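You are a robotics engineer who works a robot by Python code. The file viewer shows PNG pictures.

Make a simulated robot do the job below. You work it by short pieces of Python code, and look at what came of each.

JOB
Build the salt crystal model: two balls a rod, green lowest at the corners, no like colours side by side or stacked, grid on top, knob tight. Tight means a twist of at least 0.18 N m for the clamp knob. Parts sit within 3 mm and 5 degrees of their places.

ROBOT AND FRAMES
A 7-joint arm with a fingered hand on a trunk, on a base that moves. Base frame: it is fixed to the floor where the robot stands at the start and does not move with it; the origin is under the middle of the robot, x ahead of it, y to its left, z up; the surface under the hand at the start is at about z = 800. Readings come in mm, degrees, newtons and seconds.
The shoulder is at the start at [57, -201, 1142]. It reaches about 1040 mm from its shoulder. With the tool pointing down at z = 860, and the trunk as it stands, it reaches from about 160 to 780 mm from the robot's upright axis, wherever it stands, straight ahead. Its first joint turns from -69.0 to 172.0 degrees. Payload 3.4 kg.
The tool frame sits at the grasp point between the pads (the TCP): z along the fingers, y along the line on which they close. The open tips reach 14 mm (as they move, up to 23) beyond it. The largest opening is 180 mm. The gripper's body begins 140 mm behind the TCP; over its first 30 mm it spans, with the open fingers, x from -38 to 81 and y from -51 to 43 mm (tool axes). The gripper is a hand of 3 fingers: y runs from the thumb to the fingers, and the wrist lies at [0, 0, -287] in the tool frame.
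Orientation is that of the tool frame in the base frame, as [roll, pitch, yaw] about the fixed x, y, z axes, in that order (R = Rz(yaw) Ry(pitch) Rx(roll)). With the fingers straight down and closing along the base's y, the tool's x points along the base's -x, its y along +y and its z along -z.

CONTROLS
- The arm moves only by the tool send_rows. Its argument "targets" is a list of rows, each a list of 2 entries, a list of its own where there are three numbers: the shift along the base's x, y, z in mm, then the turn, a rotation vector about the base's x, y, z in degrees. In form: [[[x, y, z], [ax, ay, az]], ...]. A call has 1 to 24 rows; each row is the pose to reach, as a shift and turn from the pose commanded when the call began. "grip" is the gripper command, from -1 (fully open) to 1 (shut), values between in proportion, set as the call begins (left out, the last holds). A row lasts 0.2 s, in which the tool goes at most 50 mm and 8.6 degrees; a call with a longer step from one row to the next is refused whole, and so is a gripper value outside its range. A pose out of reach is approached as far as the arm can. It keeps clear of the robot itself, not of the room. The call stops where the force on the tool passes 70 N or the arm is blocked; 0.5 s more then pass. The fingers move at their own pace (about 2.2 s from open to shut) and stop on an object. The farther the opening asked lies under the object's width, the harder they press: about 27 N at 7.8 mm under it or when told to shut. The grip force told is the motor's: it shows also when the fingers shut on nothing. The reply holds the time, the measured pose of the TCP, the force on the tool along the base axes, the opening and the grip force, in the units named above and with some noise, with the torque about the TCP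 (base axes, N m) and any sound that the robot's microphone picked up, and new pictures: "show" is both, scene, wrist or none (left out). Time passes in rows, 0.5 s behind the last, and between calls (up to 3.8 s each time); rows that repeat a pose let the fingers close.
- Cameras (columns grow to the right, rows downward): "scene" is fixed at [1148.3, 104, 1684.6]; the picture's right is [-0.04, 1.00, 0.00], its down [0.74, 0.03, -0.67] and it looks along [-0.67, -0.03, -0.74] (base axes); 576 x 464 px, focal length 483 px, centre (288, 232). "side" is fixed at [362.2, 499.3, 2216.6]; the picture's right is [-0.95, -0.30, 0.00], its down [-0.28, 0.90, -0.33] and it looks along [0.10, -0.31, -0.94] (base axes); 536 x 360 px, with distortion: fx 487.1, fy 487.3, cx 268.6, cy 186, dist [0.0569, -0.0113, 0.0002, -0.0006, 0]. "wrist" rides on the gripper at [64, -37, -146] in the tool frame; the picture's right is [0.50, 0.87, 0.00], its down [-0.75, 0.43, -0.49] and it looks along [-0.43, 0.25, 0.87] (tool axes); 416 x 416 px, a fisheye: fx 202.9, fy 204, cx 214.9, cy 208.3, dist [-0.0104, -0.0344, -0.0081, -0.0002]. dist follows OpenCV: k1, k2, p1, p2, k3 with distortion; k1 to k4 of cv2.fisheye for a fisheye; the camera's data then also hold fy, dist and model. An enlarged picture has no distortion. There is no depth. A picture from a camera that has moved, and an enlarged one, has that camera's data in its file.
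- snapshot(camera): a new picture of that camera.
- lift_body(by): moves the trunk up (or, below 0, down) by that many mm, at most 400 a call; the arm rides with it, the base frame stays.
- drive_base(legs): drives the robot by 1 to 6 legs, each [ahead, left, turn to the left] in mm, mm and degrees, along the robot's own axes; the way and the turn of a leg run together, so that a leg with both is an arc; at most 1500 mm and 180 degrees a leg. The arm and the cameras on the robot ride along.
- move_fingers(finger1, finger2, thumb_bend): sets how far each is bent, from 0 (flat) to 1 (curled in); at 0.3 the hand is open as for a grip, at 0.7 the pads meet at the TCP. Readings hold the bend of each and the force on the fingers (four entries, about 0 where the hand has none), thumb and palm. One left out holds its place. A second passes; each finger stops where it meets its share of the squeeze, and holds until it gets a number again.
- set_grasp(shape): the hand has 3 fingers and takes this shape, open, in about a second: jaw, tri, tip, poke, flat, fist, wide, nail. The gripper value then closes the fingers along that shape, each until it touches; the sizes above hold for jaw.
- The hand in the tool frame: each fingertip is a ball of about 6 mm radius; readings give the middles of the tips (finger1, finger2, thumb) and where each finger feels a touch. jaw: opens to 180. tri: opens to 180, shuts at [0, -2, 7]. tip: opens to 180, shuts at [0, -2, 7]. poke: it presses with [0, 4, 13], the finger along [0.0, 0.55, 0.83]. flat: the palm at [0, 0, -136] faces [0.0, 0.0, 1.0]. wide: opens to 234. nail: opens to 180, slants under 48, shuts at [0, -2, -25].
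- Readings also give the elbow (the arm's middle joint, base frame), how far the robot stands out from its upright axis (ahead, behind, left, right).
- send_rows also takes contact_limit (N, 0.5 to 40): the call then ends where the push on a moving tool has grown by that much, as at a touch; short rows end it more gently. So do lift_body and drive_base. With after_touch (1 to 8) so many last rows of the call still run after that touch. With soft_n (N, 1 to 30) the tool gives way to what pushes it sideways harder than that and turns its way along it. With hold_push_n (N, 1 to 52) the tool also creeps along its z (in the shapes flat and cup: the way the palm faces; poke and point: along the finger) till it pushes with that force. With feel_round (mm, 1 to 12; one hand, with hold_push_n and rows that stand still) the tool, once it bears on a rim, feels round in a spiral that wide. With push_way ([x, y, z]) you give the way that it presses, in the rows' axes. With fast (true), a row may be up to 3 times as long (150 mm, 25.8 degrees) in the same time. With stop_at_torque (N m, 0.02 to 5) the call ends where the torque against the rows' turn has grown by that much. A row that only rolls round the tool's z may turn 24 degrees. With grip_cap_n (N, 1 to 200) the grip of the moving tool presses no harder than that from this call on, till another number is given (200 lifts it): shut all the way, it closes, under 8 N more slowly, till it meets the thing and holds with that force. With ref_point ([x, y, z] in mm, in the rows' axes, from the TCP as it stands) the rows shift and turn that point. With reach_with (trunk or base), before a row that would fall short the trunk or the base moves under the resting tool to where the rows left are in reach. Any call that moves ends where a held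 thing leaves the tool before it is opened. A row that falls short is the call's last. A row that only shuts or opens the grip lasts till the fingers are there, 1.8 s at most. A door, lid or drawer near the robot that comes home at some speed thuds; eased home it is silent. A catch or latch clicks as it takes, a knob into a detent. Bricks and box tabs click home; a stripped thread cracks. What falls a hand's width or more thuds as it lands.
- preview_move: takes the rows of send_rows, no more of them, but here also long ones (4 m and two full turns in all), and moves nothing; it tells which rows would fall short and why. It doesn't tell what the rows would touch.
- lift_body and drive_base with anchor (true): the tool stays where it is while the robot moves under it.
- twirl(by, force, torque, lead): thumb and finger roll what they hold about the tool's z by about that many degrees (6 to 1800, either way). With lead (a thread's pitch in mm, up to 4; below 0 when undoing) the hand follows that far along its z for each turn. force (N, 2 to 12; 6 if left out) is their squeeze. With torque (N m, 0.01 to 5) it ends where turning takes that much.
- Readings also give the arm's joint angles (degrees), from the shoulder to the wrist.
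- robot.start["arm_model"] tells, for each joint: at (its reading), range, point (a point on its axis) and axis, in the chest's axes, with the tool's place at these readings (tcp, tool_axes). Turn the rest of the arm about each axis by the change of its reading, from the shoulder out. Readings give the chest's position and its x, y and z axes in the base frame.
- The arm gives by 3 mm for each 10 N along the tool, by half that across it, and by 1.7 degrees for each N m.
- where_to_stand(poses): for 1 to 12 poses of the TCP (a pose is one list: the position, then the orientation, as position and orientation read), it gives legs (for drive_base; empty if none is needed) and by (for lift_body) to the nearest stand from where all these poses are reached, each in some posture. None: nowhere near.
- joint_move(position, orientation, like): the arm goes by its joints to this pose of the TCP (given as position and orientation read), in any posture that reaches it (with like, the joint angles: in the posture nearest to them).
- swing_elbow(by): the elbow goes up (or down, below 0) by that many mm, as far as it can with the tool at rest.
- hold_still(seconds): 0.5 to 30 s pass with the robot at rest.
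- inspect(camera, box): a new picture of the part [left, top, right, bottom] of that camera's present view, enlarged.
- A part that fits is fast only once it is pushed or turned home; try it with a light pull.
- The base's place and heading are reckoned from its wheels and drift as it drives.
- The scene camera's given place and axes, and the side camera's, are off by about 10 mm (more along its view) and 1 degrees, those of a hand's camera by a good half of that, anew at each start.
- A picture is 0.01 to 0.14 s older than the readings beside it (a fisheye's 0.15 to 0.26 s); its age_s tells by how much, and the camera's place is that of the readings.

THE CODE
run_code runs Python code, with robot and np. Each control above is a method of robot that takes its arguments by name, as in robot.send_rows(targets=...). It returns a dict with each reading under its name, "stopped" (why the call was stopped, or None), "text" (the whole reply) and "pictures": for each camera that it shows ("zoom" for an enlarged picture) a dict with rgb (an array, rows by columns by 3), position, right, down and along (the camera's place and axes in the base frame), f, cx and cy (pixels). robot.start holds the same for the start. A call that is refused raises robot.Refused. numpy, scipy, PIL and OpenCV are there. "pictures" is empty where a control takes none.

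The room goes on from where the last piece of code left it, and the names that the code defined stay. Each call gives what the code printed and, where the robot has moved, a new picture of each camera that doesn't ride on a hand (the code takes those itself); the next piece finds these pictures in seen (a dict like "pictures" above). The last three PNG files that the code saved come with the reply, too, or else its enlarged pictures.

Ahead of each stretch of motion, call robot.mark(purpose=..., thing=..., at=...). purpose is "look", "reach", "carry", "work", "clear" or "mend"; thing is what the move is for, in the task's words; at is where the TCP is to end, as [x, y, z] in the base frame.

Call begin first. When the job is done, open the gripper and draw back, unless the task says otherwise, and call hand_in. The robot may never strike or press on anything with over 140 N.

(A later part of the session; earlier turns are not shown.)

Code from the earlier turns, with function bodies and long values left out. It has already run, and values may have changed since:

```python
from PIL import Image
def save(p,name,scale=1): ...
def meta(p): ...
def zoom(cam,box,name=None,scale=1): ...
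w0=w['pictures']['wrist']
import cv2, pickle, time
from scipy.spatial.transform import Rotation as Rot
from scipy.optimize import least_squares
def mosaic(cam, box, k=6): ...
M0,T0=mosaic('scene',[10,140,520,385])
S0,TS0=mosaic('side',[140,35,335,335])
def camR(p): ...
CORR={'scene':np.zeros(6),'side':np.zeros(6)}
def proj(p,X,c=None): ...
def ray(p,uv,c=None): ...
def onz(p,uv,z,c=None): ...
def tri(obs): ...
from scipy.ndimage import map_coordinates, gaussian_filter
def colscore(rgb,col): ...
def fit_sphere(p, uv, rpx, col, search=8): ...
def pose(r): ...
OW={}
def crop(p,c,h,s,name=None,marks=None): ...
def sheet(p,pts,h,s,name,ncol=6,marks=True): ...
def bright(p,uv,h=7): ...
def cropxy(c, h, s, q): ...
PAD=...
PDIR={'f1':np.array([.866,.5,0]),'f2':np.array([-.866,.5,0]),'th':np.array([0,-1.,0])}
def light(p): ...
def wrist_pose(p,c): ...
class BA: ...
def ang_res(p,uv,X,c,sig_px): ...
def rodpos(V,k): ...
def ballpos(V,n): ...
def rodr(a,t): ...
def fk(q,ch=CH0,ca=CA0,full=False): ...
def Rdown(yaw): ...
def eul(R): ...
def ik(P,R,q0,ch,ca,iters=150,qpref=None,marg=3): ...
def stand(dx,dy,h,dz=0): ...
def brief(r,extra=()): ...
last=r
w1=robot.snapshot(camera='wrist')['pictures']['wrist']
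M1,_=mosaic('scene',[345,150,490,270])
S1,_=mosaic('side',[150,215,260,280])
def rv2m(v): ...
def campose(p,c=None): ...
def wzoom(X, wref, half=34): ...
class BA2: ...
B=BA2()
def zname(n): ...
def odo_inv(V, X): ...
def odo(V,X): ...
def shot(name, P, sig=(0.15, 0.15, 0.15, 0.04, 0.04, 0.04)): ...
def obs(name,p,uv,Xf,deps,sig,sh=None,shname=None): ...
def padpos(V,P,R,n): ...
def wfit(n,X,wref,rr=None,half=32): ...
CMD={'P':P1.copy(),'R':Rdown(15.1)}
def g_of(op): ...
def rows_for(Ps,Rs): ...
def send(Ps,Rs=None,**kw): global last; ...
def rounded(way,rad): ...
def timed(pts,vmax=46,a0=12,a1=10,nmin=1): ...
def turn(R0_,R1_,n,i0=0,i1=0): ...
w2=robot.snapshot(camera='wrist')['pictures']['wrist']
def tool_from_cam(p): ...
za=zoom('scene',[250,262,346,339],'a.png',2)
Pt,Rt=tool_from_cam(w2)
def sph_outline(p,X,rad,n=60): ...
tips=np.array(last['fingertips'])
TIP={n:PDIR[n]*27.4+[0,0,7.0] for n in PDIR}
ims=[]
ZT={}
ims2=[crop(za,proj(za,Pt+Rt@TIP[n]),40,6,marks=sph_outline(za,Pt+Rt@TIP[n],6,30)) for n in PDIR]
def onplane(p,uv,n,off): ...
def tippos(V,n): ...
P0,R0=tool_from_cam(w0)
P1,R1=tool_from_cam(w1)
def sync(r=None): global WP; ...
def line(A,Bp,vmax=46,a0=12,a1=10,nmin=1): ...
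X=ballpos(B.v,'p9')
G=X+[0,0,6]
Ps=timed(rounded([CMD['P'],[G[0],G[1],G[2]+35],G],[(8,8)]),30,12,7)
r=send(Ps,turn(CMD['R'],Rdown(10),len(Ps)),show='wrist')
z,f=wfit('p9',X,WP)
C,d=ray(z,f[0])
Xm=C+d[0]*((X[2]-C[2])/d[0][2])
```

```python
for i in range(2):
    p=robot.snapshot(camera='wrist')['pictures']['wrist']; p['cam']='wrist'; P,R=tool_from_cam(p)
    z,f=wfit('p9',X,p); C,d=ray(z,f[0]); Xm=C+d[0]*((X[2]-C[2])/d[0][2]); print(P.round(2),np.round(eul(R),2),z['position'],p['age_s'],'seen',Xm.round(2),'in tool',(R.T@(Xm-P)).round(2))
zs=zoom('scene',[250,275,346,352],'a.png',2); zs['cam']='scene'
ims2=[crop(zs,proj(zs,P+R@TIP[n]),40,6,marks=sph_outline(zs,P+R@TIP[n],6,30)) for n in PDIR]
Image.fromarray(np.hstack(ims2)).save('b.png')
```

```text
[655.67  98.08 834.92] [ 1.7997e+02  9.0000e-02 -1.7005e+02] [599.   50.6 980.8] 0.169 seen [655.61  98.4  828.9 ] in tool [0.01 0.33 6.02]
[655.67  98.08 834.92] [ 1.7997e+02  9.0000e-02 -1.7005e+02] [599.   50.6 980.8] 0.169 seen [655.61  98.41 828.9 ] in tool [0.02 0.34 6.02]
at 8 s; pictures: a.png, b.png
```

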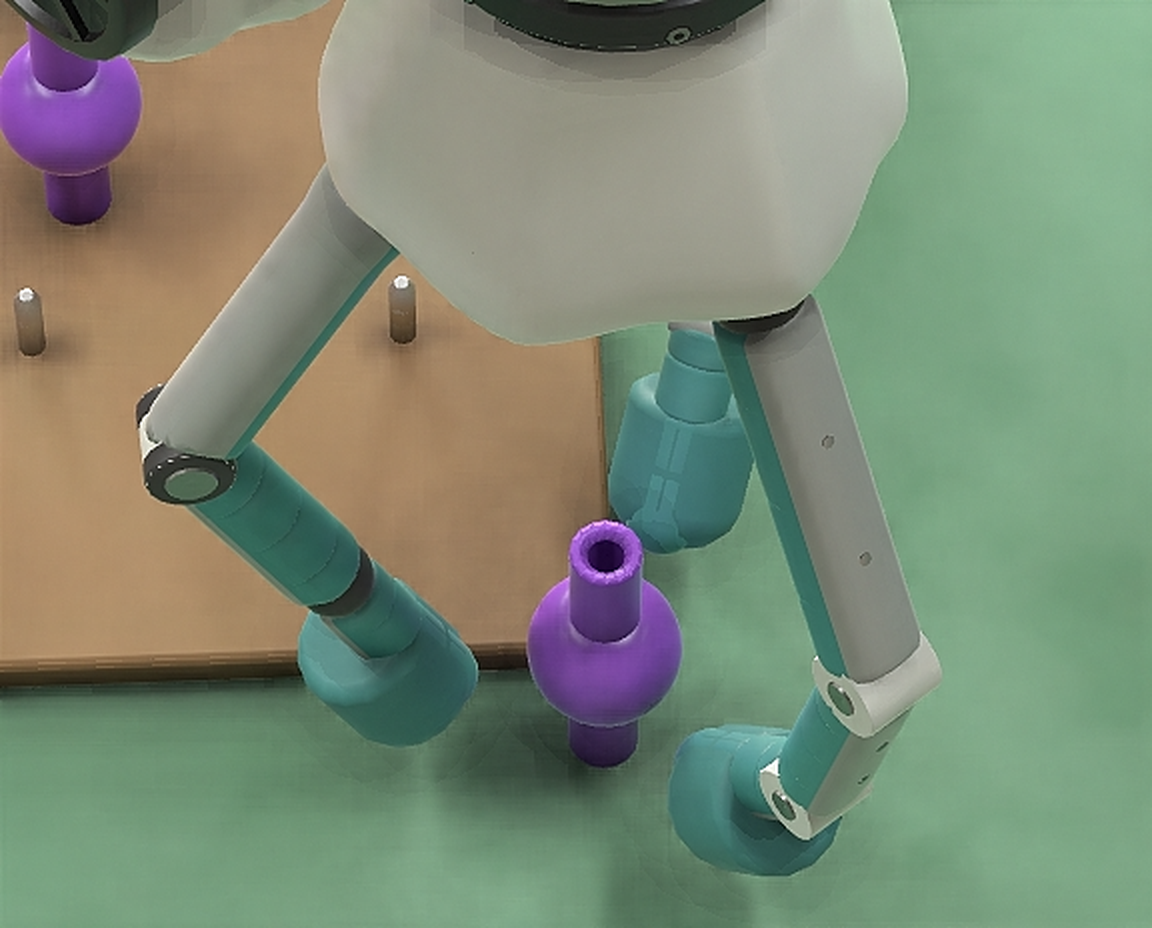

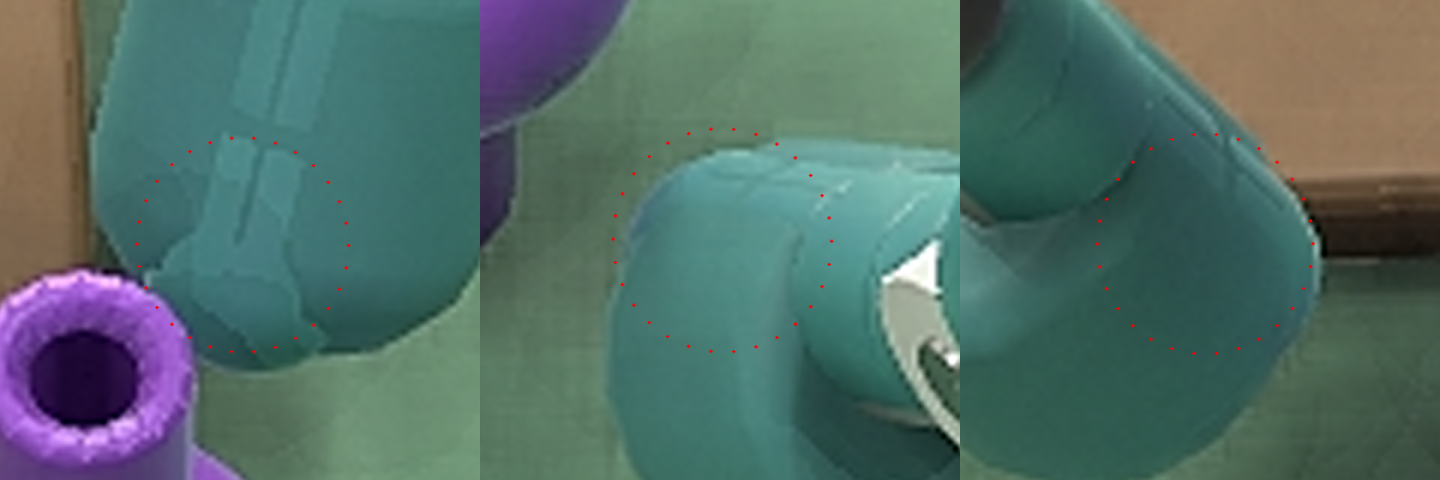

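```python
CMD['P']=G.copy(); CMD['R']=Rdown(10)
RC=np.array([[0.5,0.866,0],[-0.7535,0.435,-0.492],[-0.4262,0.2461,0.8705]]); U,_,Vt=np.linalg.svd(RC); RC=U@Vt; TC=np.array([63.8,-36.9,-146.0])
def repose(p,P,R):
    p=dict(p); Rc=RC@R.T; p.update(position=P+R@TC,right=Rc[0],down=Rc[1],along=Rc[2],cam='wrist'); p['R_']=Rc; return p
z3=repose(z,CMD['P'],CMD['R']); f3=f; POSE3=(CMD['P'].copy(),CMD['R'].copy())
r=send([CMD['P']],grip=1,grip_cap_n=10); print(r['text'])
def wsnap():
    global WP
    WP=repose(robot.snapshot(camera='wrist')['pictures']['wrist'],CMD['P'],CMD['R']); return WP
def wzoom(X,wref=None,half=34):
    wref=wref or WP
    u,v=proj(wref,X)
    z=robot.inspect(camera='wrist',box=[int(max(0,u-half)),int(max(0,v-half)),int(min(416,u+half)),int(min(416,v+half))])['pictures']['zoom']
    z.update({k:wref[k] for k in ['position','right','down','along','R_','cam']}); return z
wsnap(); z,f=wfit('p9',X,WP,half=36); save(z,'a.png',2)
C,d=ray(z,f[0]); Xm=C+d[0]*((X[2]-C[2])/d[0][2]); print('dist by size',13/np.sin(f[1]),np.linalg.norm(Xm-C),'in tool',CMD['R'].T@(Xm-CMD['P']))
zs=zoom('scene',[250,275,346,352],'b.png',2); zs['cam']='scene'
```

```text
t: 8.9
position: [655.7, 99.9, 834.4]
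orientation: [179.8, 0.0, -170.1]
contact_force: [-0.5, -0.6, -0.3]
mean force: [0.04, 0.1, 0.19]
wrist_torque: [0.05, -0.02, 0.01]
opening: 23.1
finger_force: 7.2
shape: jaw
bend: [0.66, 0.65, 0.65]
finger forces: [6.8, 7.0, 0.0, 0.0, 7.0, 0.1]
fingertips: [[14.2, 7.9, 6.4], [-13.8, 9.2, 6.7], [-0.2, -15.1, 6.2]]
touch: [[11.0, 7.4, 6.3], [-11.4, 7.1, 6.2], [0.4, -11.9, 6.5]]
joint angles: [101.5, 57.9, -98.2, 86.4, -87.7, 85.5, 123.3]
elbow: [413.2, -167.6, 1153.9]
joints allow a turn about the tool's z of: [50.0, -290.0]
trunk travel left (down, up): [-250.0, 292.0]
robot x, y, heading: [4.3, 256.0, 14.6]
stands out: [666.0, 288.0, 267.0, 589.0]
chest position: [46.8, 257.7, 1142.5]
chest axes: [[0.9578, 0.2568, -0.1289], [-0.2583, 0.9661, 0.0052], [0.1259, 0.0283, 0.9916]]
dist by size 167.70268020436544 169.8783527517593 in tool [-1.16401967  0.64458692  6.        ]
at 9 s; pictures: scene, side, a.png, b.png
```

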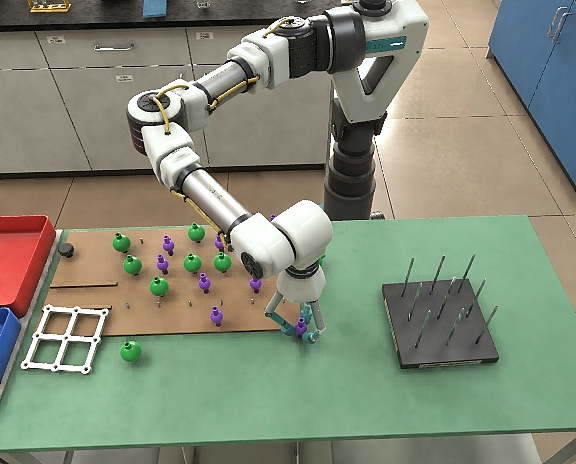

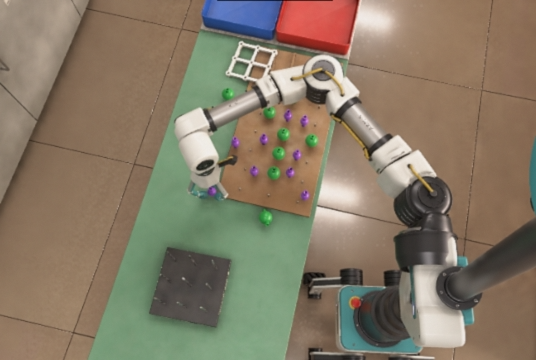

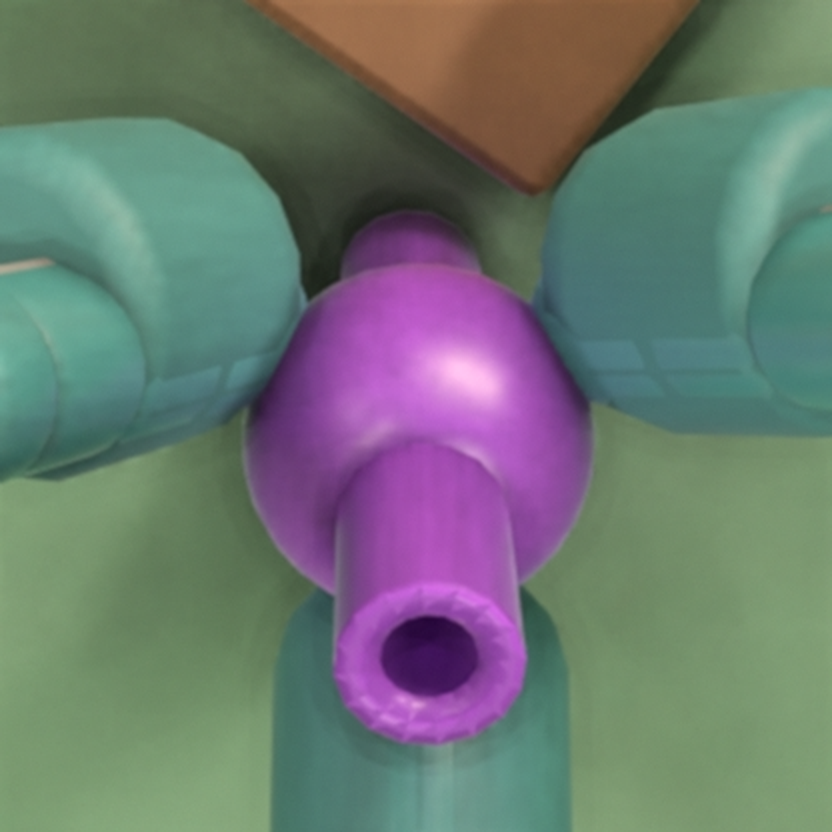

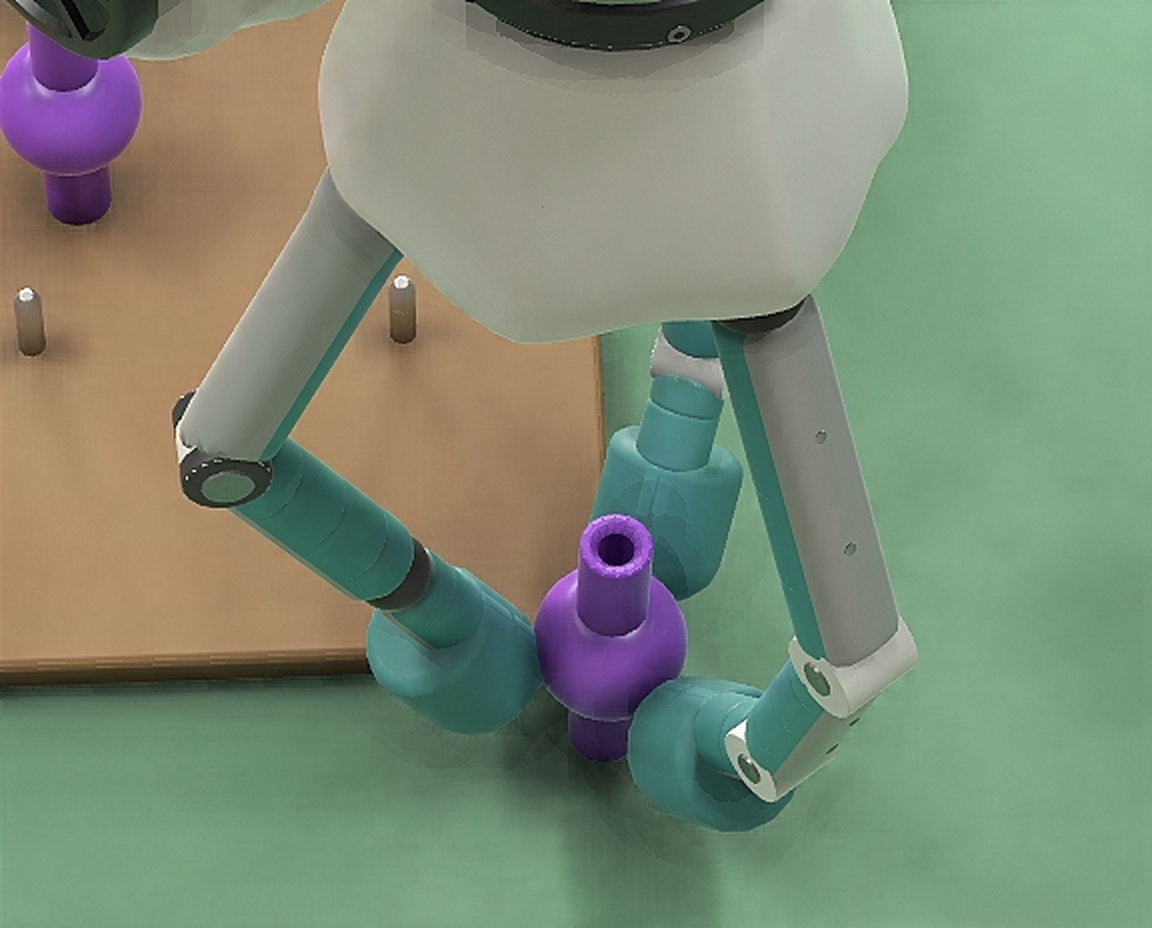

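```python
def circle3(X,nrm,rad,n=48):
    e1=np.cross(nrm,[1,0,0] if abs(nrm[0])<.9 else [0,1,0]); e1/=np.linalg.norm(e1); e2=np.cross(nrm,e1); a=np.linspace(0,2*np.pi,n,endpoint=False)
    return X+rad*(np.cos(a)[:,None]*e1+np.sin(a)[:,None]*e2)
def fit_hole(p,X,nrm,rad=2.95,search_mm=3.5):
    # dark bore of a collar: returns the picture position of its centre
    c=proj(p,X); ring=proj(p,circle3(X,nrm,rad))-c; rp=np.linalg.norm(ring,axis=1).max(); ppm=rp/rad
    I=gaussian_filter(p['rgb'].astype(np.float32).max(axis=2),max(0.6,rp/25))
    S=np.arange(-search_mm*ppm,search_mm*ppm+.01,max(0.5,ppm/6)); du,dv=np.meshgrid(S,S)
    def samp(k): return map_coordinates(I,[c[1]+dv[...,None]+k*ring[:,1],c[0]+du[...,None]+k*ring[:,0]],order=1,mode='nearest')
    sc=(np.log(samp(1.5)+10)-np.log((samp(0.75)+samp(0.4))/2+10)); sc=np.sort(sc,axis=-1)[...,:36].mean(-1)
    i=np.unravel_index(np.argmax(sc),sc.shape); c2=c+[du[i],dv[i]]; k=1.0
    nr=np.roll(ring,-1,0)-np.roll(ring,1,0); nr=np.c_[nr[:,1],-nr[:,0]]; nr/=np.linalg.norm(nr,axis=1)[:,None]; nr*=np.sign((nr*ring).sum(1))[:,None]
    for sr in [0.3*rp,0.2*rp]:
        ss=np.linspace(-sr,sr,41); q=(c2+k*ring)[:,None]+nr[:,None]*ss[None,:,None]
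        g=np.gradient(map_coordinates(I,[q[...,1],q[...,0]],order=3,mode='nearest'),axis=1); off=ss[np.argmax(g,axis=1)]
        A=np.c_[nr,(nr*ring).sum(1)]; s=least_squares(lambda x:A@x-off,np.zeros(3),loss='cauchy',f_scale=rp/25+0.15)
        c2=c2+s.x[:2]; k+=s.x[2]
    return c2,k*rad,float(sc[i])
def szoom(X,cam='scene'):
    W,H=(576,464) if cam=='scene' else (536,360)
    p=dict(light(robot.start['pictures'][cam])); p['cam']=cam; u,v=proj(p,X)
    l=int(np.clip(u-W/12,0,W-W/6-1)); t=int(np.clip(v-H/12,0,H-H/6-1))
    z=robot.inspect(camera=cam,box=[l,t,l+int(W/6),t+int(H/6)])['pictures']['zoom']; z['cam']=cam; return z
def sfit(z,X,n,search=8):
    rr=20 if n[0]=='g' else 13; C=campose(z)[1]; d=(X-C)/np.linalg.norm(X-C); e=np.cross(camR(z)[1],d); e/=np.linalg.norm(e); uv=proj(z,X)
    return fit_sphere(z,uv,np.linalg.norm(proj(z,X+rr*e)-uv),n[0],search)
up=np.array([0,0,1.])
# check of the hole finder on the picture of the ball while it still stood upright
X=ballpos(B.v,'p9'); h=fit_hole(z3,X+28.7*up,up); C,d=ray(z3,h[0]); C2,d2=ray(z3,f3[0]); Xc=C2+d2[0]*((X[2]-C2[2])/d2[0][2])
t=np.linalg.lstsq(d[0][:2,None],(Xc-C)[:2],rcond=None)[0][0]; print(h,(C+t*d[0]-Xc).round(2))
for n in ['p9','p7','g8','g4','p1','g1']:
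    X=ballpos(B.v,n); o=[(p,fit_hole(p,X+28.7*up,up)) for p in [M0,S0]]; Xh,e=tri([(p,h[0]) for p,h in o]); print(n,(Xh-X).round(2),np.round(e,2),[round(h[1],2) for p,h in o])
rod=rodpos(B.v,(1,0)); H=rod+[0,0,30+6+16]; print(rod)
P=CMD['P']; Ps=timed(rounded([P,[P[0],P[1],H[2]+8],[H[0],H[1],H[2]+8],H],[(90,110),(40,8)]))
print(np.round(Ps))
robot.mark(purpose='carry',thing='purple ball',at=[float(rod[0]),float(rod[1]),855.])
r=send(Ps,turn(CMD['R'],Rdown(5.76),len(Ps),2,1)); brief(r,['fingertips','touch'])
wsnap(); save(WP,'a.png',2.2); zs=szoom(rod+[0,0,25]); save(zs,'b.png',2)
```

```text
(array([217.17329129, 322.82290901]), np.float64(3.061140715882141), 0.7046894431114197) [-0.03  0.03 28.92]
p9 [1.000e-02 7.000e-02 2.891e+01] [0.01 0.01] [np.float64(3.05), np.float64(3.16)]
p7 [ 0.11  0.08 28.89] [0.07 0.07] [np.float64(3.02), np.float64(3.02)]
g8 [ 0.15  0.15 28.92] [0.02 0.02] [np.float64(3.05), np.float64(3.04)]
g4 [-0.05 -0.09 28.83] [0.02 0.02] [np.float64(3.05), np.float64(3.05)]
p1 [ 0.09  0.03 28.88] [0.07 0.07] [np.float64(3.02), np.float64(3.08)]
g1 [-0.15 -0.06 28.67] [0.09 0.09] [np.float64(3.03), np.float64(3.03)]
[627.85175887 319.46028065 952.54741838]
[[ 657.   98.  843.]
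 [ 657.   98.  863.]
 [ 657.   98.  895.]
 [ 657.   99.  938.]
 [ 655.  116.  980.]
 [ 650.  152. 1004.]
 [ 644.  196. 1012.]
 [ 638.  240. 1013.]
 [ 634.  275. 1013.]
 [ 630.  301. 1012.]
 [ 628.  316. 1009.]
 [ 628.  319. 1005.]]
t=11.8 | position=[626.4, 319.5, 1005.1] | orientation=[179.9, 0.2, -174.3] | contact_force=[-1.2, 0.3, -0.3] | wrist_torque=[0.0, 0.01, -0.01] | opening=23.0 | finger_force=10.0 | joint angles=[113.3, 30.4, -92.3, 75.5, -78.4, 98.9, 145.0] | fingertips=[[14.2, 7.9, 6.4], [-13.8, 9.2, 6.7], [0.3, -14.9, 5.8]] | touch=[[10.1, 6.4, 6.3], [-12.0, 6.6, 6.0], [0.7, -11.5, 6.0]] | stopped= None
at 12 s; pictures: scene, side, a.png, b.png
```

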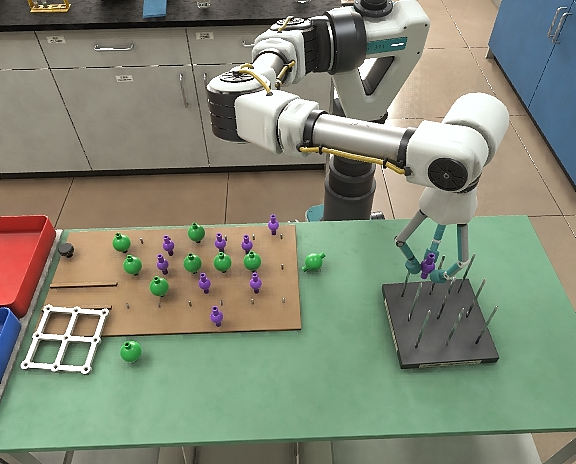

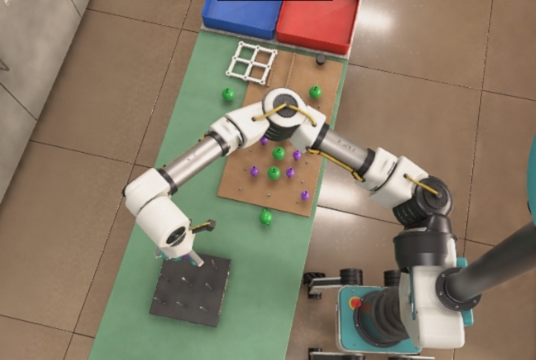

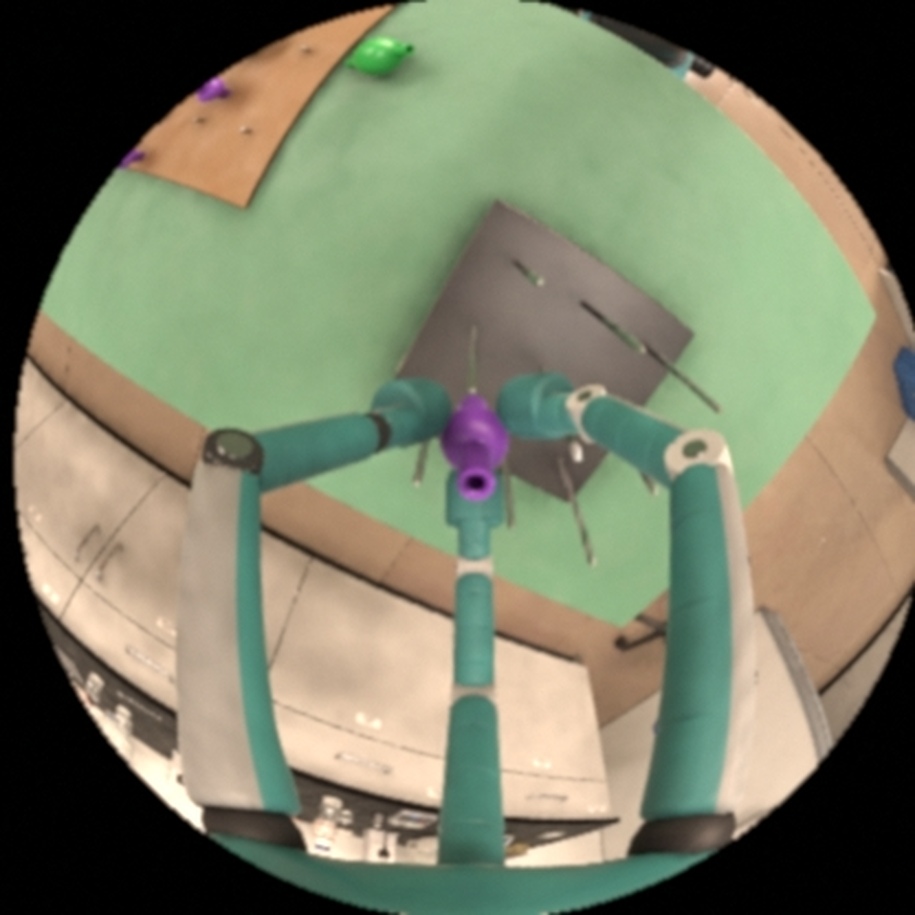

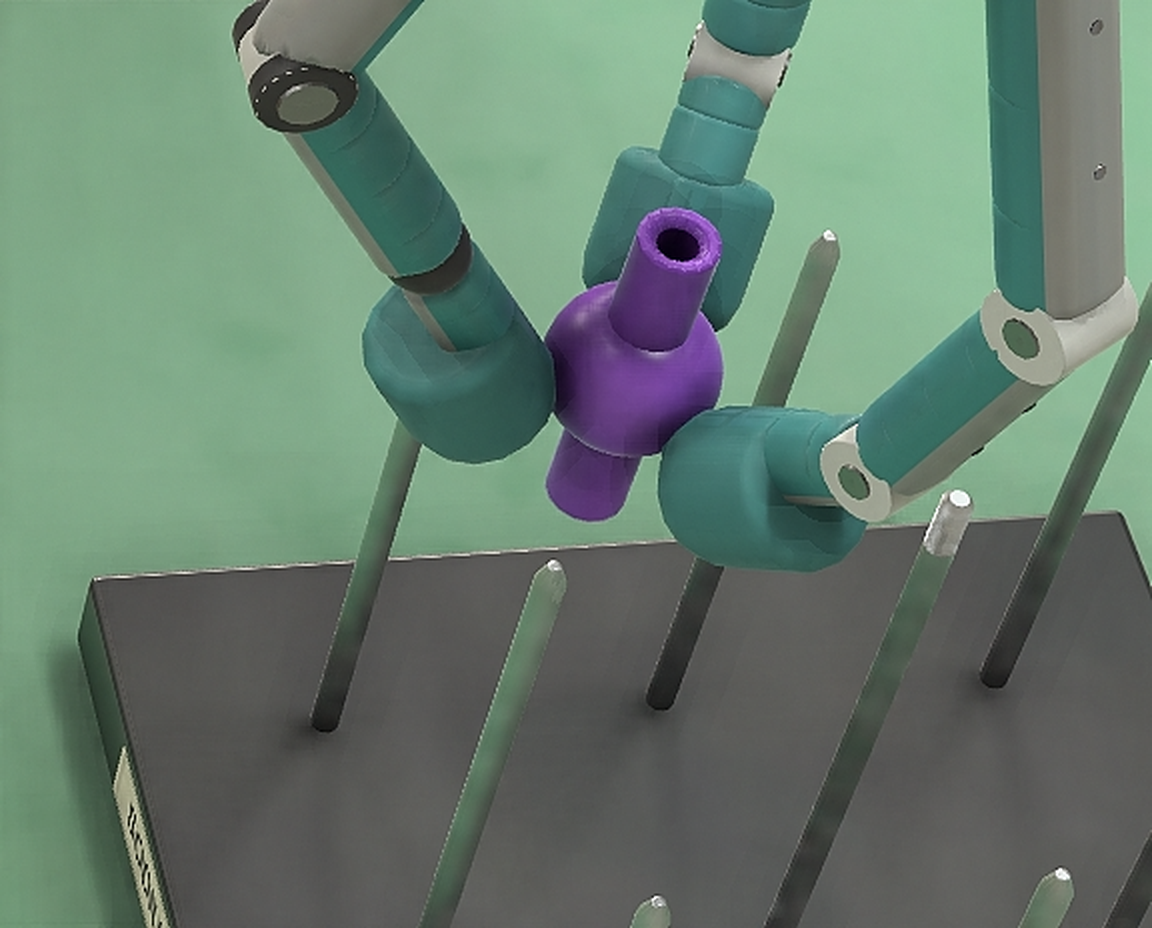

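```python
B.var('crot',[0,0,0],0.15)
def shot(name,P,sig=(0.3,0.3,0.3,0.05,0.05,0.05)):
    B.var(name,np.zeros(6),sig); P=np.array(P,float)
    def inv(V,X): return P+rv2m(-np.radians(V[name][3:]+V['crot']))@(X-P-V[name][:3])
    def fwd(V,X): return P+V[name][:3]+rv2m(np.radians(V[name][3:]+V['crot']))@(X-P)
    inv.fwd=fwd; inv.name=name; return inv
def obs(name,p,uv,Xf,deps,sig,sh=None,shname=None):
    p=light(p); cam=p['cam']; uv=np.array(uv,float)
    if sh is None: B.add(name,[cam]+deps,lambda V:(proj(p,Xf(V),V[cam])-uv)/sig)
    else: B.add(name,[cam,sh.name,'crot']+deps,lambda V:(proj(p,sh(V,Xf(V)),V[cam])-uv)/sig)
B.pr['s1']=(np.zeros(6),np.array([.8,.8,.8,.12,.12,.12])); B.pr['s2']=(np.zeros(6),np.array([.3,.3,.3,.12,.12,.12]))
def fw(V,name,P,X): return P+V[name][:3]+rv2m(np.radians(V[name][3:]))@(X-P)
P2,R2=tool_from_cam(w2)
for n,q in [('f1',(220,244)),('th',(224,243))]:
    CORR_keep=dict(CORR); CORR['scene']=np.array([3.32,-7.89,-2.29,0.75,0.09,-0.81]); uv=cropxy(proj(za,P2+R2@TIP[n]),40,6,q); CORR.update(CORR_keep)
    obs('tips'+n,za,uv,lambda V,n=n:fw(V,'s2',P2,P2+R2@(PDIR[n]*V['tip'][0]+[0,0,V['tip'][1]])),['tip','s2'],0.9)
for p,n,uv in [(M1,'f1',(479.5,170)),(M1,'f2',(746.5,595.5)),(M1,'th',(112,458.5)),(S1,'f1',(548,305)),(S1,'f2',(106.5,292))]:
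    obs('pad1'+n+p['cam'],p,uv,lambda V,n=n:fw(V,'s1',P1,padpos(V,P1,R1,n)),['pad','s1'],2.0)
B.var('s0',np.zeros(6),[.01,.01,.8,.12,.12,.01])
for n in OW: obs(n+'w0',OW[n][0],OW[n][1][0],lambda V,n=n:P0+rv2m(-np.radians(V['s0'][3:]))@(odo_inv(V,ballpos(V,n))-P0-V['s0'][:3]),[n,zname(n),'odo','s0'],0.45)
for p,n,uv in PAD: obs('pad0'+n+p['cam'],p,uv,lambda V,n=n:odo(V,fw(V,'s0',P0,padpos(V,P0,R0,n))),['pad','odo','s0'],2.0)
sh=shot('s3',POSE3[0]); obs('p9w3',z3,f3[0],lambda V:ballpos(V,'p9'),['p9','zt'],1.0,sh)
def find_tip(z,X,k):
    # bright flat end of a rod near its predicted place
    c=proj(z,X); ppm=np.linalg.norm(proj(z,X+[1,0,0])-c)*.5+np.linalg.norm(proj(z,X+[0,1,0])-c)*.5
    h=int(3.5*ppm)+2; x0,y0=int(c[0])-h,int(c[1])-h
    if x0<0 or y0<0 or x0+2*h>=z['rgb'].shape[1] or y0+2*h>=z['rgb'].shape[0]: return None
    a=z['rgb'][y0:y0+2*h+1,x0:x0+2*h+1].astype(float).min(axis=2)
    g=gaussian_filter(a,0.55*ppm)-gaussian_filter(a,1.5*ppm); i=np.unravel_index(np.argmax(g),g.shape)
    if g[i]<12 or min(i)<2 or max(i)>2*h-2: return None
    sub=g[i[0]-1:i[0]+2,i[1]-1:i[1]+2]
    dx=(sub[1,0]-sub[1,2])/(2*(sub[1,0]-2*sub[1,1]+sub[1,2])); dy=(sub[0,1]-sub[2,1])/(2*(sub[0,1]-2*sub[1,1]+sub[2,1]))
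    return np.array([x0+i[1]+dx,y0+i[0]+dy]),ppm,g[i]
def axis_of(a): v=np.array([np.radians(a[0]),np.radians(a[1]),1]); return v/np.linalg.norm(v)
NS=[10]
def measure_hover(n,rods,ball_t=(0,0.8,5),ax0=None,pic='a.png',scene=True):
    # joint fit of the hand's true pose, the held ball's middle and its axis
    NS[0]+=1; sn=f's{NS[0]}'; wsnap(); P,R=CMD['P'].copy(),CMD['R'].copy(); sh=shot(sn,P,SIG[0]); ims=[]
    for k in rods:
        X=rodpos(B.v,k); z=wzoom(X,WP,25); t=find_tip(z,X,k)
        if t is None: continue
        obs(f'rod{k}{sn}',z,t[0],lambda V,k=k:rodpos(V,k),['rods'],0.12*t[1]+0.2,sh); ims.append(crop(z,t[0],30,3,marks=[t[0]]))
    rr=20 if n[0]=='g' else 13; X=P+R@np.array(ball_t,float); bn='b'+sn; an='a'+sn
    ax0=up if ax0 is None else ax0; Ra=Rot.align_vectors([ax0],[up])[0].as_matrix()
    B.var(bn,X,[2,2,3]); B.var(an,[0,0],10)
    z,f=wfit(n,X,WP,half=40); C=campose(z)[1]; Xw=C+ray(z,f[0])[1][0]*(rr+0.05)/np.sin(f[1])
    obs('c'+sn,z,f[0],lambda V:V[bn],[bn],0.7,sh); zl=light(z)
    B.add('r'+sn,[bn,sn,'wrist'],lambda V:(np.linalg.norm(sh(V,V[bn])-campose(zl,V['wrist'])[1])-(rr+0.05)/np.sin(f[1]))/0.8)
    z2=z if n[0]=='p' else wzoom(Xw+28.9*ax0,WP,30)
    h=fit_hole(z2,Xw+28.9*ax0,ax0); obs('h'+sn,z2,h[0],lambda V:V[bn]+28.9*Ra@axis_of(V[an]),[bn,an],1.0,sh)
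    big=[cv2.resize(crop(z,f[0],208,1,marks=np.vstack([sph_outline(z,Xw,rr+.05,40)]+([h[0]] if z2 is z else []))),(450,450))]
    info=f'wrist n={f[2]} bore={h[1]:.2f}'
    if scene:
        zs=szoom(X); fs=sfit(zs,Xw,n); hs=fit_hole(zs,Xw+28.9*ax0,ax0); info+=f' scene n={fs[2]} bore={hs[1]:.2f} q={hs[2]:.2f}'
        if fs[2]>40: obs('cs'+sn,zs,fs[0],lambda V:V[bn],[bn],0.4)
        if hs[2]>0.3 and abs(hs[1]-3.05)<0.3: obs('hs'+sn,zs,hs[0],lambda V:V[bn]+28.9*Ra@axis_of(V[an]),[bn,an],0.4)
    B.solve(iters=5); Xb=B.v[bn]; ax=Ra@axis_of(B.v[an])
    if scene: big.append(crop(zs,proj(zs,Xb-5*up),150,1.5,marks=np.vstack([sph_outline(zs,Xb,rr,30),proj(zs,circle3(Xb-30*ax,ax,6,14)),proj(zs,circle3(Xb+30*ax,ax,6,14))])))
    top=np.hstack(big); out=np.zeros((630,max(top.shape[1],180*len(ims)),3),np.uint8); out[:450,:top.shape[1]]=top
    if ims: out[450:,:180*len(ims)]=np.hstack(ims)
    Image.fromarray(out).save(pic)
    print(info,'| rods',len(ims),'| hand err',B.v[sn].round(2),'| ball in tool',(R.T@(sh(B.v,Xb)-P)).round(2),'| tilt',np.degrees(ax[:2]).round(2))
    return Xb.copy(),ax,sn
SIG=[(0.3,0.3,0.3,0.05,0.05,0.05)]
Xb,ax,sn=measure_hover('p9',[(0,0),(0,1),(0,2),(2,0),(2,1),(2,2),(1,2)])
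B.show('scene','wrist','crot','zb','zt','rods','s1','s2','s3',sn,'b'+sn,'a'+sn,'g8')
print('bottom - rod',Xb-30*ax-rodpos(B.v,(1,0)))
# height of the base plate from the rods' feet
for k,uv in [((0,0),(325,724)),((0,1),(660,702)),((0,2),(994,680))]:
    C,d=ray(zs|{'cam':'scene'},np.array(uv)/2-.25); X=rodpos(B.v,k); t=np.linalg.lstsq(d[0][:2,None],(X-C)[:2],rcond=None)[0][0]; print(k,(C+t*d[0]).round(1),X.round(1))
```

```text
cost 105.9 n 282 it 4
wrist n=46 bore=3.04 scene n=54 bore=3.05 q=1.59 | rods 7 | hand err [-0.21  0.08  0.5  -0.   -0.01 -0.01] | ball in tool [-0.47  0.97  3.79] | tilt [-0.19  1.55]
scene [ 4.   -6.27 -3.42  0.68  0.11 -0.83] +- [0.91 1.05 1.1  0.04 0.07 0.06]
wrist [ 1.62 -2.6  -0.43  0.09  0.61 -0.19] +- [0.27 0.28 0.47 0.08 0.08 0.09]
crot [-0.05 -0.09 -0.06] +- [0.1  0.11 0.09]
zb [837.36] +- [0.44]
zt [829.08] +- [0.44]
rods [622.14 378.76   5.7   60.   951.61 962.99] +- [0.36 0.34 0.09 0.09 0.43 0.47]
s1 [ 0.53 -0.12 -1.65 -0.08  0.07  0.02] +- [0.32 0.3  0.31 0.07 0.08 0.07]
s2 [-0.01  0.12 -0.26  0.06 -0.09 -0.02] +- [0.23 0.22 0.24 0.09 0.1  0.08]
s3 [ 0.14 -0.18 -0.   -0.   -0.   -0.  ] +- [0.23 0.23 0.29 0.05 0.05 0.05]
s11 [-0.21  0.08  0.5  -0.   -0.01 -0.01] +- [0.26 0.26 0.25 0.05 0.05 0.05]
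bs11 [ 628.02  320.54 1001.26] +- [0.3  0.29 0.45]
as11 [-0.19  1.55] +- [0.29 0.25]
g8 [495.51  -9.64] +- [0.4  0.41]
bottom - rod [ 0.02286764  0.67174192 19.65381293]
(0, 0) [568.5 313.4 819.9] [568.4 313.1 951.6]
(0, 1) [562.6 373.2 819.9] [562.4 372.8 951.6]
(0, 2) [556.8 433.  820.1] [556.5 432.5 951.6]
at 12 s; pictures: a.png
```

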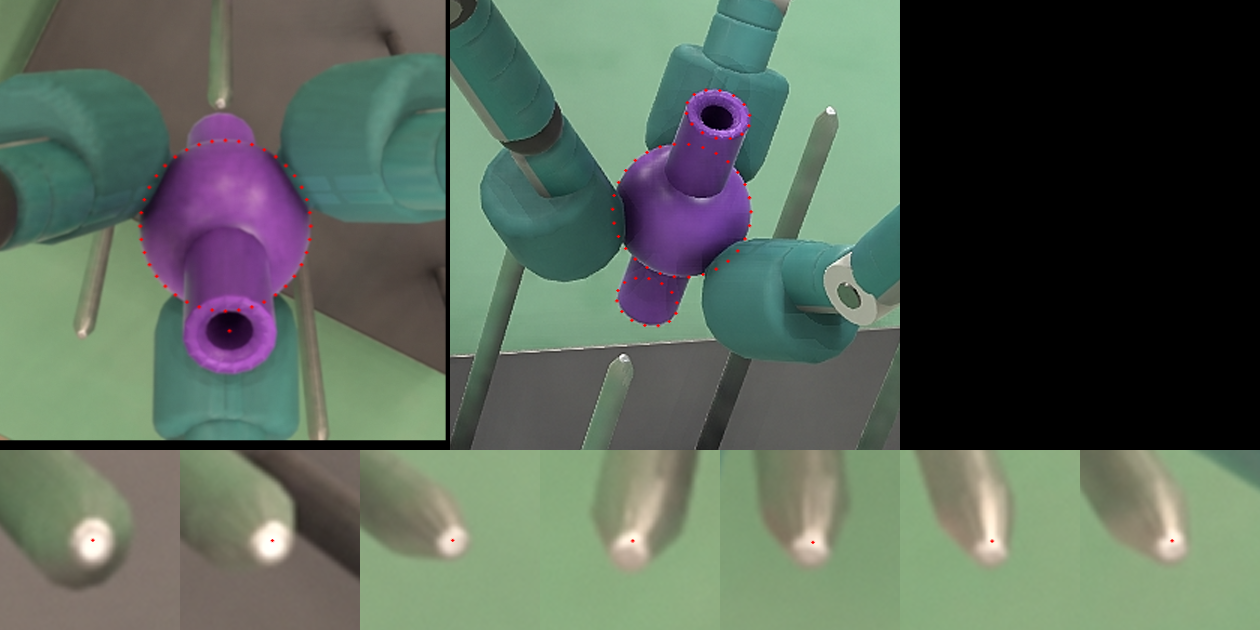

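```python
ZBASE=819.5
def lower(Xb,ax,k,level,stop_above=0.8,limit=5,keep_tilt=0.0):
    rod=rodpos(B.v,k); P,R=CMD['P'].copy(),CMD['R'].copy()
    rv=np.cross(ax,up); rv=rv/max(np.linalg.norm(rv),1e-9)*max(0,np.arccos(np.clip(ax@up,-1,1))-np.radians(keep_tilt)); dR=rv2m(rv)
    off=dR@(P-Xb); zs_=ZBASE+30+60*level+stop_above
    z1=min(Xb[2]-2,rod[2]+30+8); zs=np.r_[z1,np.linspace(z1,zs_,int(np.ceil((z1-zs_)/20))+1)[1:]]
    Ps=[np.array([rod[0],rod[1],z])+off for z in zs]
    r=send(Ps,[dR@R]*len(Ps),contact_limit=limit); brief(r); return r
r=lower(Xb,ax,(1,0),0)
zs=szoom(np.r_[rodpos(B.v,(1,0))[:2],880]); save(zs,'a.png',2); print(CMD)
```

```text
t=18.2 | position=[626.8, 317.5, 854.8] | orientation=[178.6, 0.1, -174.3] | contact_force=[-0.1, -0.4, 1.5] | wrist_torque=[-0.03, -0.01, 0.0] | opening=22.7 | finger_force=10.0 | joint angles=[102.1, 33.2, -96.6, 80.8, -85.1, 85.5, 146.6] | stopped= None
{'P': array([627.94197006, 317.88761385, 853.56047972]), 'R': array([[-9.94949889e-01, -1.00315357e-01, -3.39820112e-03],
       [-1.00370703e-01,  9.94581675e-01,  2.70742443e-02],
       [ 6.63826072e-04,  2.72785962e-02, -9.99627649e-01]])}
at 18 s; pictures: scene, side, a.png
```

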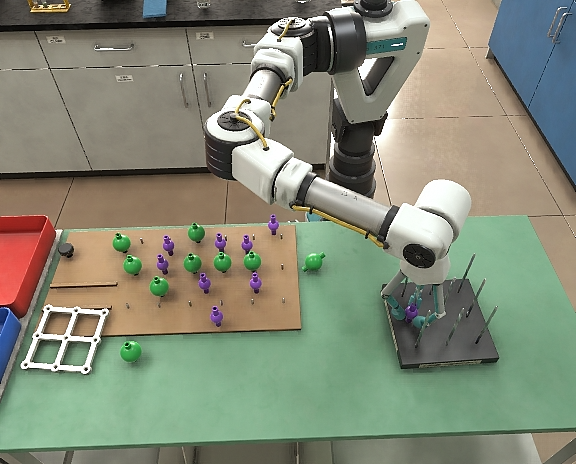

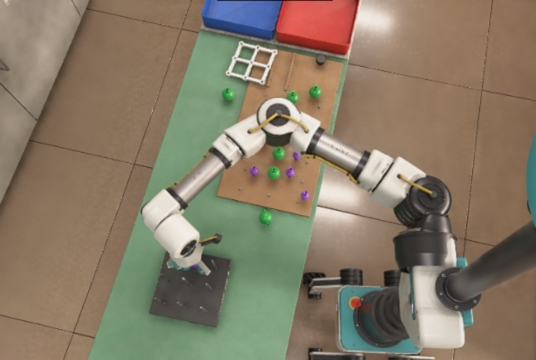

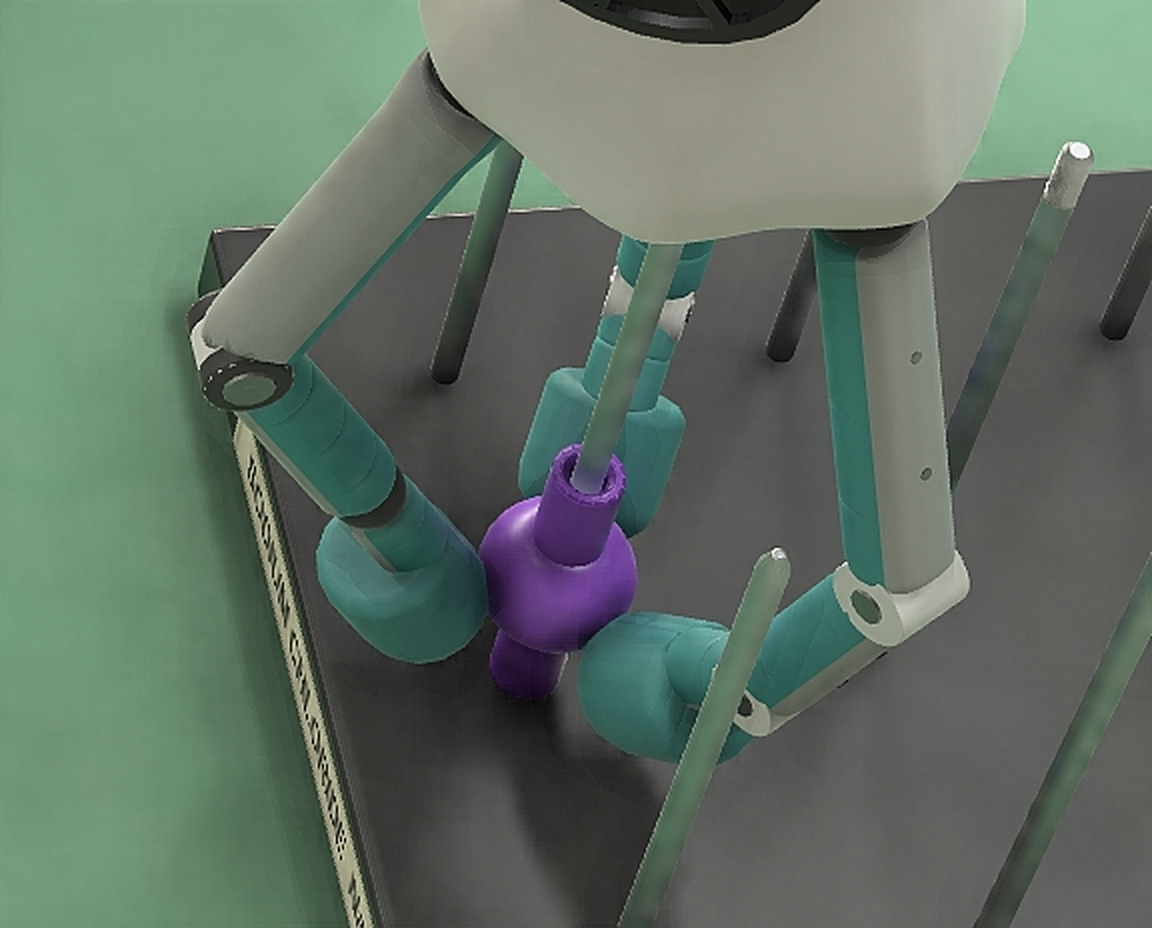

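```python
def onplane2(p,uv,n,off,P,R):
    C,d=ray(p,uv); C=R.T@(C-P); d=R.T@d[0]; nn=np.cross([0,0,1],PDIR[n]); s=np.sign(C@nn)
    t=(s*off-C@nn)/(d@nn); X=C+t*d; return np.array([X@PDIR[n],X[2]]).round(1)
for off in [8,9,10]:
    print(off,'closed', onplane2(zs,np.array((250,388))/2-.25,'th',off,CMD['P'],CMD['R']),onplane2(zs,np.array((865,607))/2-.25,'f2',off,CMD['P'],CMD['R']),
      '42',onplane2(za,np.array((171,427))/2-.25,'th',off,P2,R2),onplane2(za,np.array((851,644))/2-.25,'f2',off,P2,R2),'DIP',onplane2(za,np.array((792,769))/2-.25,'f2',off-1,P2,R2),
      'open',onplane2(M1,(230,264),'th',off,P1,R1),onplane2(M1,(728,362),'f2',off,P1,R1),'DIP',onplane2(M1,(732,520),'f2',off-1,P1,R1))
print(onplane2(zs,np.array((378,507))/2-.25,'th',0,CMD['P'],CMD['R']),onplane2(za,np.array((327,541))/2-.25,'th',0,P2,R2),onplane2(M1,(160,388),'th',0,P1,R1))
```

```text
8 closed [ 60.2 -72.5] [ 59.5 -72.7] 42 [ 66.3 -74.6] [ 64.8 -75.3] DIP [ 53.  -24.1] open [ 77.4 -79.9] [ 77.6 -79.2] DIP [ 93.1 -30.2]
9 closed [ 60.6 -74. ] [ 60.1 -74.4] 42 [ 66.4 -76.1] [ 65.8 -77.6] DIP [ 54.1 -26.5] open [ 78.  -80.9] [ 78.  -80.2] DIP [ 93.5 -31.3]
10 closed [ 61.  -75.6] [ 60.6 -76. ] 42 [ 66.4 -77.6] [ 66.8 -79.9] DIP [ 55.1 -29. ] open [ 78.5 -82. ] [ 78.3 -81.1] DIP [ 93.8 -32.4]
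[ 31.8 -21.6] [ 43.6 -26. ] [ 87.3 -27.1]
at 18 s; pictures: none, as the robot has not moved
```

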